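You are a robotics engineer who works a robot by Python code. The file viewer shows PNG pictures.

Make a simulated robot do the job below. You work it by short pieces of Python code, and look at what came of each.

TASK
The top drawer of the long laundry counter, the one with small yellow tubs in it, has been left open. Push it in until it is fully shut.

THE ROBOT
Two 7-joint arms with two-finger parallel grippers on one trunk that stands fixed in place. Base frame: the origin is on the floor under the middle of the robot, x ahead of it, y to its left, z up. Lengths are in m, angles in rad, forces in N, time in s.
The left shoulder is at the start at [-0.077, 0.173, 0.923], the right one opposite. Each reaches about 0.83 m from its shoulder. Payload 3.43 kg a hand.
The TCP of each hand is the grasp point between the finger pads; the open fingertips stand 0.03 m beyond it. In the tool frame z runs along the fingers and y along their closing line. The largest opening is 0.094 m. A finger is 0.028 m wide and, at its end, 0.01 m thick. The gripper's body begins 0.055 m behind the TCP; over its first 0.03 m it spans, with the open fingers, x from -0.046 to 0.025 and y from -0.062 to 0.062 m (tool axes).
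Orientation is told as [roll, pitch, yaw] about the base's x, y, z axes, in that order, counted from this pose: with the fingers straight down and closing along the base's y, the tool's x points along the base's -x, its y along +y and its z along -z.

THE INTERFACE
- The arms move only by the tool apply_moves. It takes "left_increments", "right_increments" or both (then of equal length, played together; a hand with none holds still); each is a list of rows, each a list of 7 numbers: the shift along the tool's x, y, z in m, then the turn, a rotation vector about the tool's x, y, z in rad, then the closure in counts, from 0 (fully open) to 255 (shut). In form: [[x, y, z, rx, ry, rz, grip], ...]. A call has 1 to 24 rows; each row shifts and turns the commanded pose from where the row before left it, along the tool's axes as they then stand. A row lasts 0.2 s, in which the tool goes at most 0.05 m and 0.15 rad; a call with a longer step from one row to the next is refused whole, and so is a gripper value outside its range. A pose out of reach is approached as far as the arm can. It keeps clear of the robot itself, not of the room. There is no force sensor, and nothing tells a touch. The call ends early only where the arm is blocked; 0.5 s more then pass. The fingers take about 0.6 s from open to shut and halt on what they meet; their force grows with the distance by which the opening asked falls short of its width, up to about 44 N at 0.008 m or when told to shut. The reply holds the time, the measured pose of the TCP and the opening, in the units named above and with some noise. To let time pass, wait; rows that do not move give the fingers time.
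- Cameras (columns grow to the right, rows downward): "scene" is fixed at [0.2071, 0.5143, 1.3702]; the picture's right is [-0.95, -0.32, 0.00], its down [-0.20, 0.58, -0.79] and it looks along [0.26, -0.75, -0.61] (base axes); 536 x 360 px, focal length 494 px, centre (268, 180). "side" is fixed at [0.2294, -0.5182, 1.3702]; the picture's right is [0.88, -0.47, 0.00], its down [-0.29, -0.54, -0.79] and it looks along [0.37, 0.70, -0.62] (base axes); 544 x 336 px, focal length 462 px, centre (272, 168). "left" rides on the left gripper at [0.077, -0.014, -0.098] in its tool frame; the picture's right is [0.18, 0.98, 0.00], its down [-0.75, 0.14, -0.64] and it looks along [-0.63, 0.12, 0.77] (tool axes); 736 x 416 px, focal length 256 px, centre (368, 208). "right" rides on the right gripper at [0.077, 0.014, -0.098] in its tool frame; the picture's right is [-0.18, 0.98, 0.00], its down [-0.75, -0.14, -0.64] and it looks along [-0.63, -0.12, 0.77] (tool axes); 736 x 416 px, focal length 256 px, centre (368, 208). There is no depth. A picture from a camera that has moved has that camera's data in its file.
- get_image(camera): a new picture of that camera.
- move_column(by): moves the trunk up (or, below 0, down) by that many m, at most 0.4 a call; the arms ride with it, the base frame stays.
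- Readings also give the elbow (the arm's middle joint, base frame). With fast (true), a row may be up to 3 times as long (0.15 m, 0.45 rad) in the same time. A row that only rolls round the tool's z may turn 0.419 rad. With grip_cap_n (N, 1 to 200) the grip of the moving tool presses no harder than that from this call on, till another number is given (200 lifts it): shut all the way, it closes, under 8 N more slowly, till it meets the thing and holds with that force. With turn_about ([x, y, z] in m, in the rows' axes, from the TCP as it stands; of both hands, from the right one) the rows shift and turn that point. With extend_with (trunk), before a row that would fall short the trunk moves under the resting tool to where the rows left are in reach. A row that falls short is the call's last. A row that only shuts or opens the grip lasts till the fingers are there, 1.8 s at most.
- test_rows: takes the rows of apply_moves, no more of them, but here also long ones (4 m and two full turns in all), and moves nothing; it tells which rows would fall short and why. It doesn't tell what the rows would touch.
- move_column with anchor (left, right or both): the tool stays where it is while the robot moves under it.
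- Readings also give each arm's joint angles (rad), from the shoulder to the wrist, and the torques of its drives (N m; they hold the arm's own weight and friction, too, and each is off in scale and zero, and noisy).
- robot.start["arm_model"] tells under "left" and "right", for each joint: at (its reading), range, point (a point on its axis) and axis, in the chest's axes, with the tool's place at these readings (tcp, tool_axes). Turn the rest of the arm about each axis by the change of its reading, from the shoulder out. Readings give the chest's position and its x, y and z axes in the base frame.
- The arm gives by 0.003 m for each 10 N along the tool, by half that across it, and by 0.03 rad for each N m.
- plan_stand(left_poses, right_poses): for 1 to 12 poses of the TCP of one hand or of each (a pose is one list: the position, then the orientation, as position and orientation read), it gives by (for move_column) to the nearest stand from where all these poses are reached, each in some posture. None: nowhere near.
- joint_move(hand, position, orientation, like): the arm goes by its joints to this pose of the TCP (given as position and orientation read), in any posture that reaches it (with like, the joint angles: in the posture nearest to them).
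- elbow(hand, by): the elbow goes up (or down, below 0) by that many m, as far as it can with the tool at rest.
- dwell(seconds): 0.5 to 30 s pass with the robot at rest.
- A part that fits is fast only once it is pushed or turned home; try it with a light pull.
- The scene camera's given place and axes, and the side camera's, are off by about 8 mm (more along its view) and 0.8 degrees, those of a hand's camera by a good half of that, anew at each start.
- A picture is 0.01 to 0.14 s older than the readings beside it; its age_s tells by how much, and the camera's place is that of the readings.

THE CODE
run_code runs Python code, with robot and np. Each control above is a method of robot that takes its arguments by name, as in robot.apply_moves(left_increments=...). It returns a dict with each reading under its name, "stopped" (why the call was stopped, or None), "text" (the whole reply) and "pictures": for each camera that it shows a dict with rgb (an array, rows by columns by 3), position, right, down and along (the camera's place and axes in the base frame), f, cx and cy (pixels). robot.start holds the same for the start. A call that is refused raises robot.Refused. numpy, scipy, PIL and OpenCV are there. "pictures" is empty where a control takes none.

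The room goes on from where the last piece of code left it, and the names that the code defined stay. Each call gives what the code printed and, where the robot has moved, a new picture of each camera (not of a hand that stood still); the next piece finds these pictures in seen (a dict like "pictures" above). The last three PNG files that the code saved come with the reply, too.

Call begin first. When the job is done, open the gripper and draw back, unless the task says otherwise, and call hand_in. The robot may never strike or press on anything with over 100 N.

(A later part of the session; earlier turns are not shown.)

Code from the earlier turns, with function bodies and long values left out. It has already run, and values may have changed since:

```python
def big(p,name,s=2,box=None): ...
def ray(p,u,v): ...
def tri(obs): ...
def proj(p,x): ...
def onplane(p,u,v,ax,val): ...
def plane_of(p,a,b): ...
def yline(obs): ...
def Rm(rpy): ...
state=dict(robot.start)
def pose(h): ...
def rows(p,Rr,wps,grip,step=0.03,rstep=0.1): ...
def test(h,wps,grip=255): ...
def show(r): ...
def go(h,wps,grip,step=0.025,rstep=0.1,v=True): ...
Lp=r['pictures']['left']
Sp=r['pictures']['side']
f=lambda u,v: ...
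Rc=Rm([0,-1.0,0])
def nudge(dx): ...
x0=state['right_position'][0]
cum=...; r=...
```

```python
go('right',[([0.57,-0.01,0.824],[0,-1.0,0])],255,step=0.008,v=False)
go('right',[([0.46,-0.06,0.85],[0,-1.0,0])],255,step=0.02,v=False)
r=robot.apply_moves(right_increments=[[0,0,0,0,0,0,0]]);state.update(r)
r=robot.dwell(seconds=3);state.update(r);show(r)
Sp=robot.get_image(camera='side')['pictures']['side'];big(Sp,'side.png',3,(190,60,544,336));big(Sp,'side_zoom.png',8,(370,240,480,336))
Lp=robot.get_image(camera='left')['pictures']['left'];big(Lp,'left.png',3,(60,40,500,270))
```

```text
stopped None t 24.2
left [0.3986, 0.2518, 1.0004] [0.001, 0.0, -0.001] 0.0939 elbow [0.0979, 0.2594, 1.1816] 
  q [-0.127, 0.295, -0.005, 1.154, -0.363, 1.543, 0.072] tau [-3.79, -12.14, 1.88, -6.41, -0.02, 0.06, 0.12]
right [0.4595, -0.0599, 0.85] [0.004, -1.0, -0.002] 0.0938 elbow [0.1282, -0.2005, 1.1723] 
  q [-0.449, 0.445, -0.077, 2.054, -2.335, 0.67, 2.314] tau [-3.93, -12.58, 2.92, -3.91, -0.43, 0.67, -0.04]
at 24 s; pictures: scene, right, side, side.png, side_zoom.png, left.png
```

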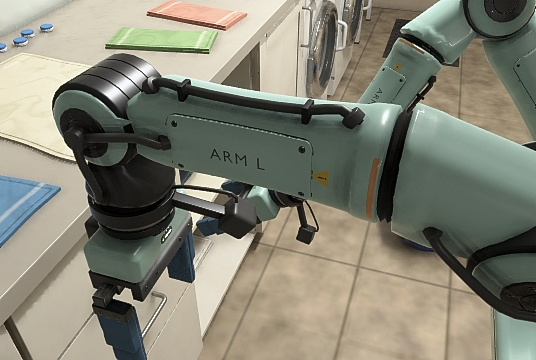

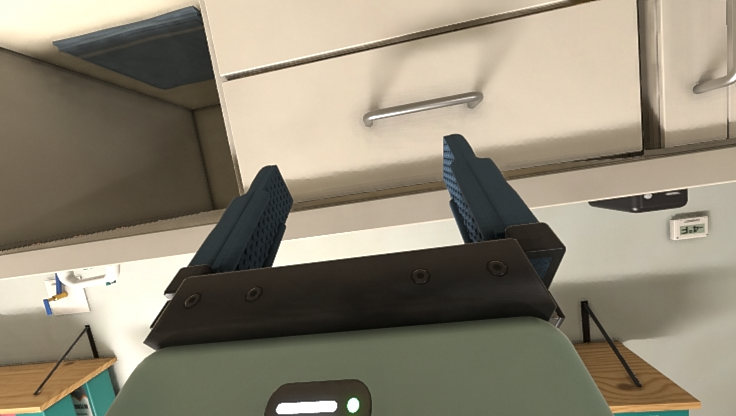

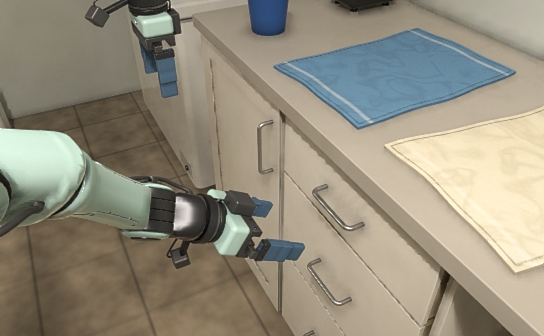

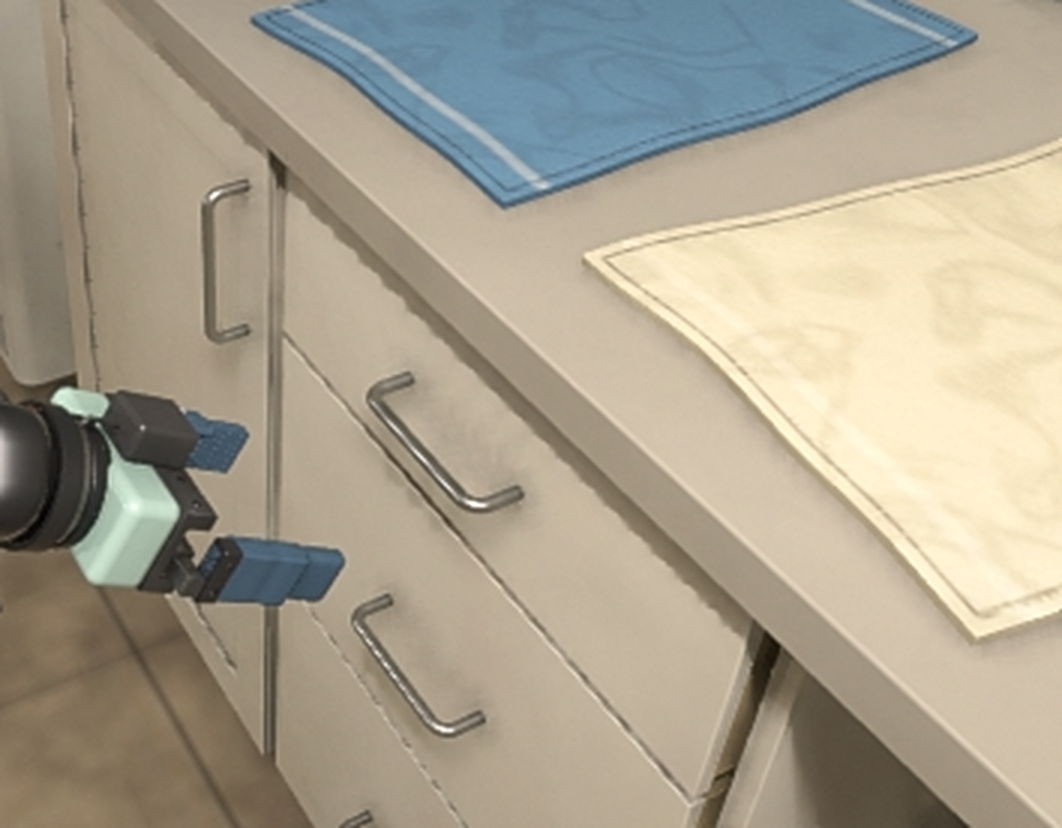

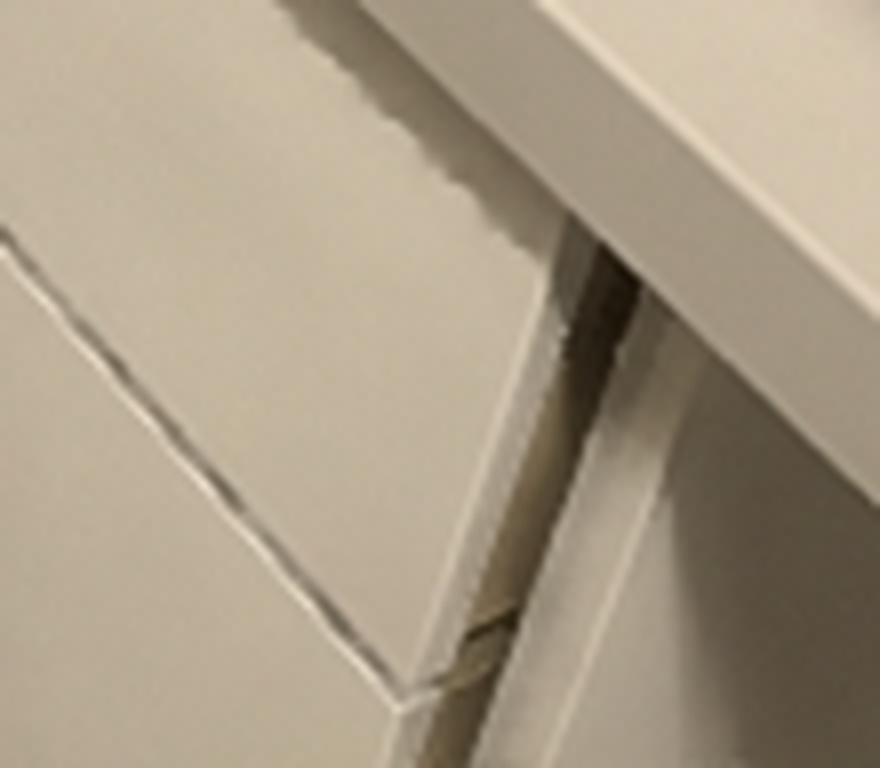

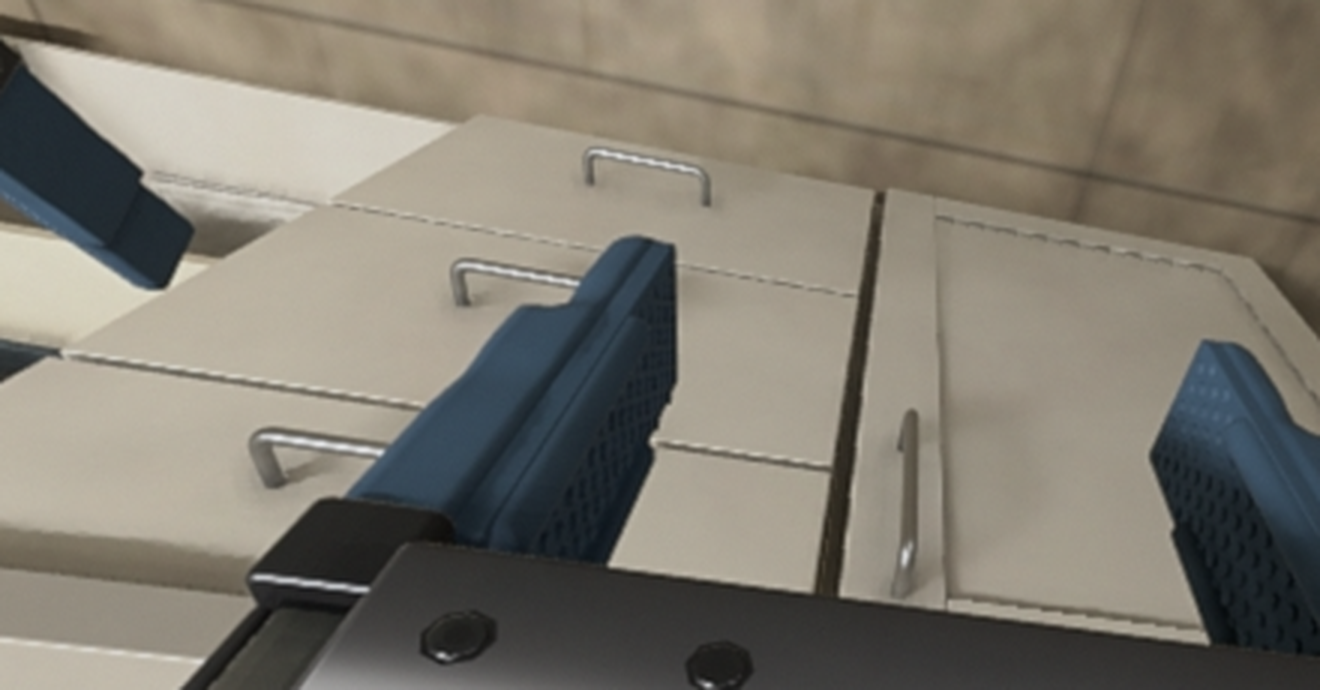

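Request:
hand_in()

```text
Handed in.
```

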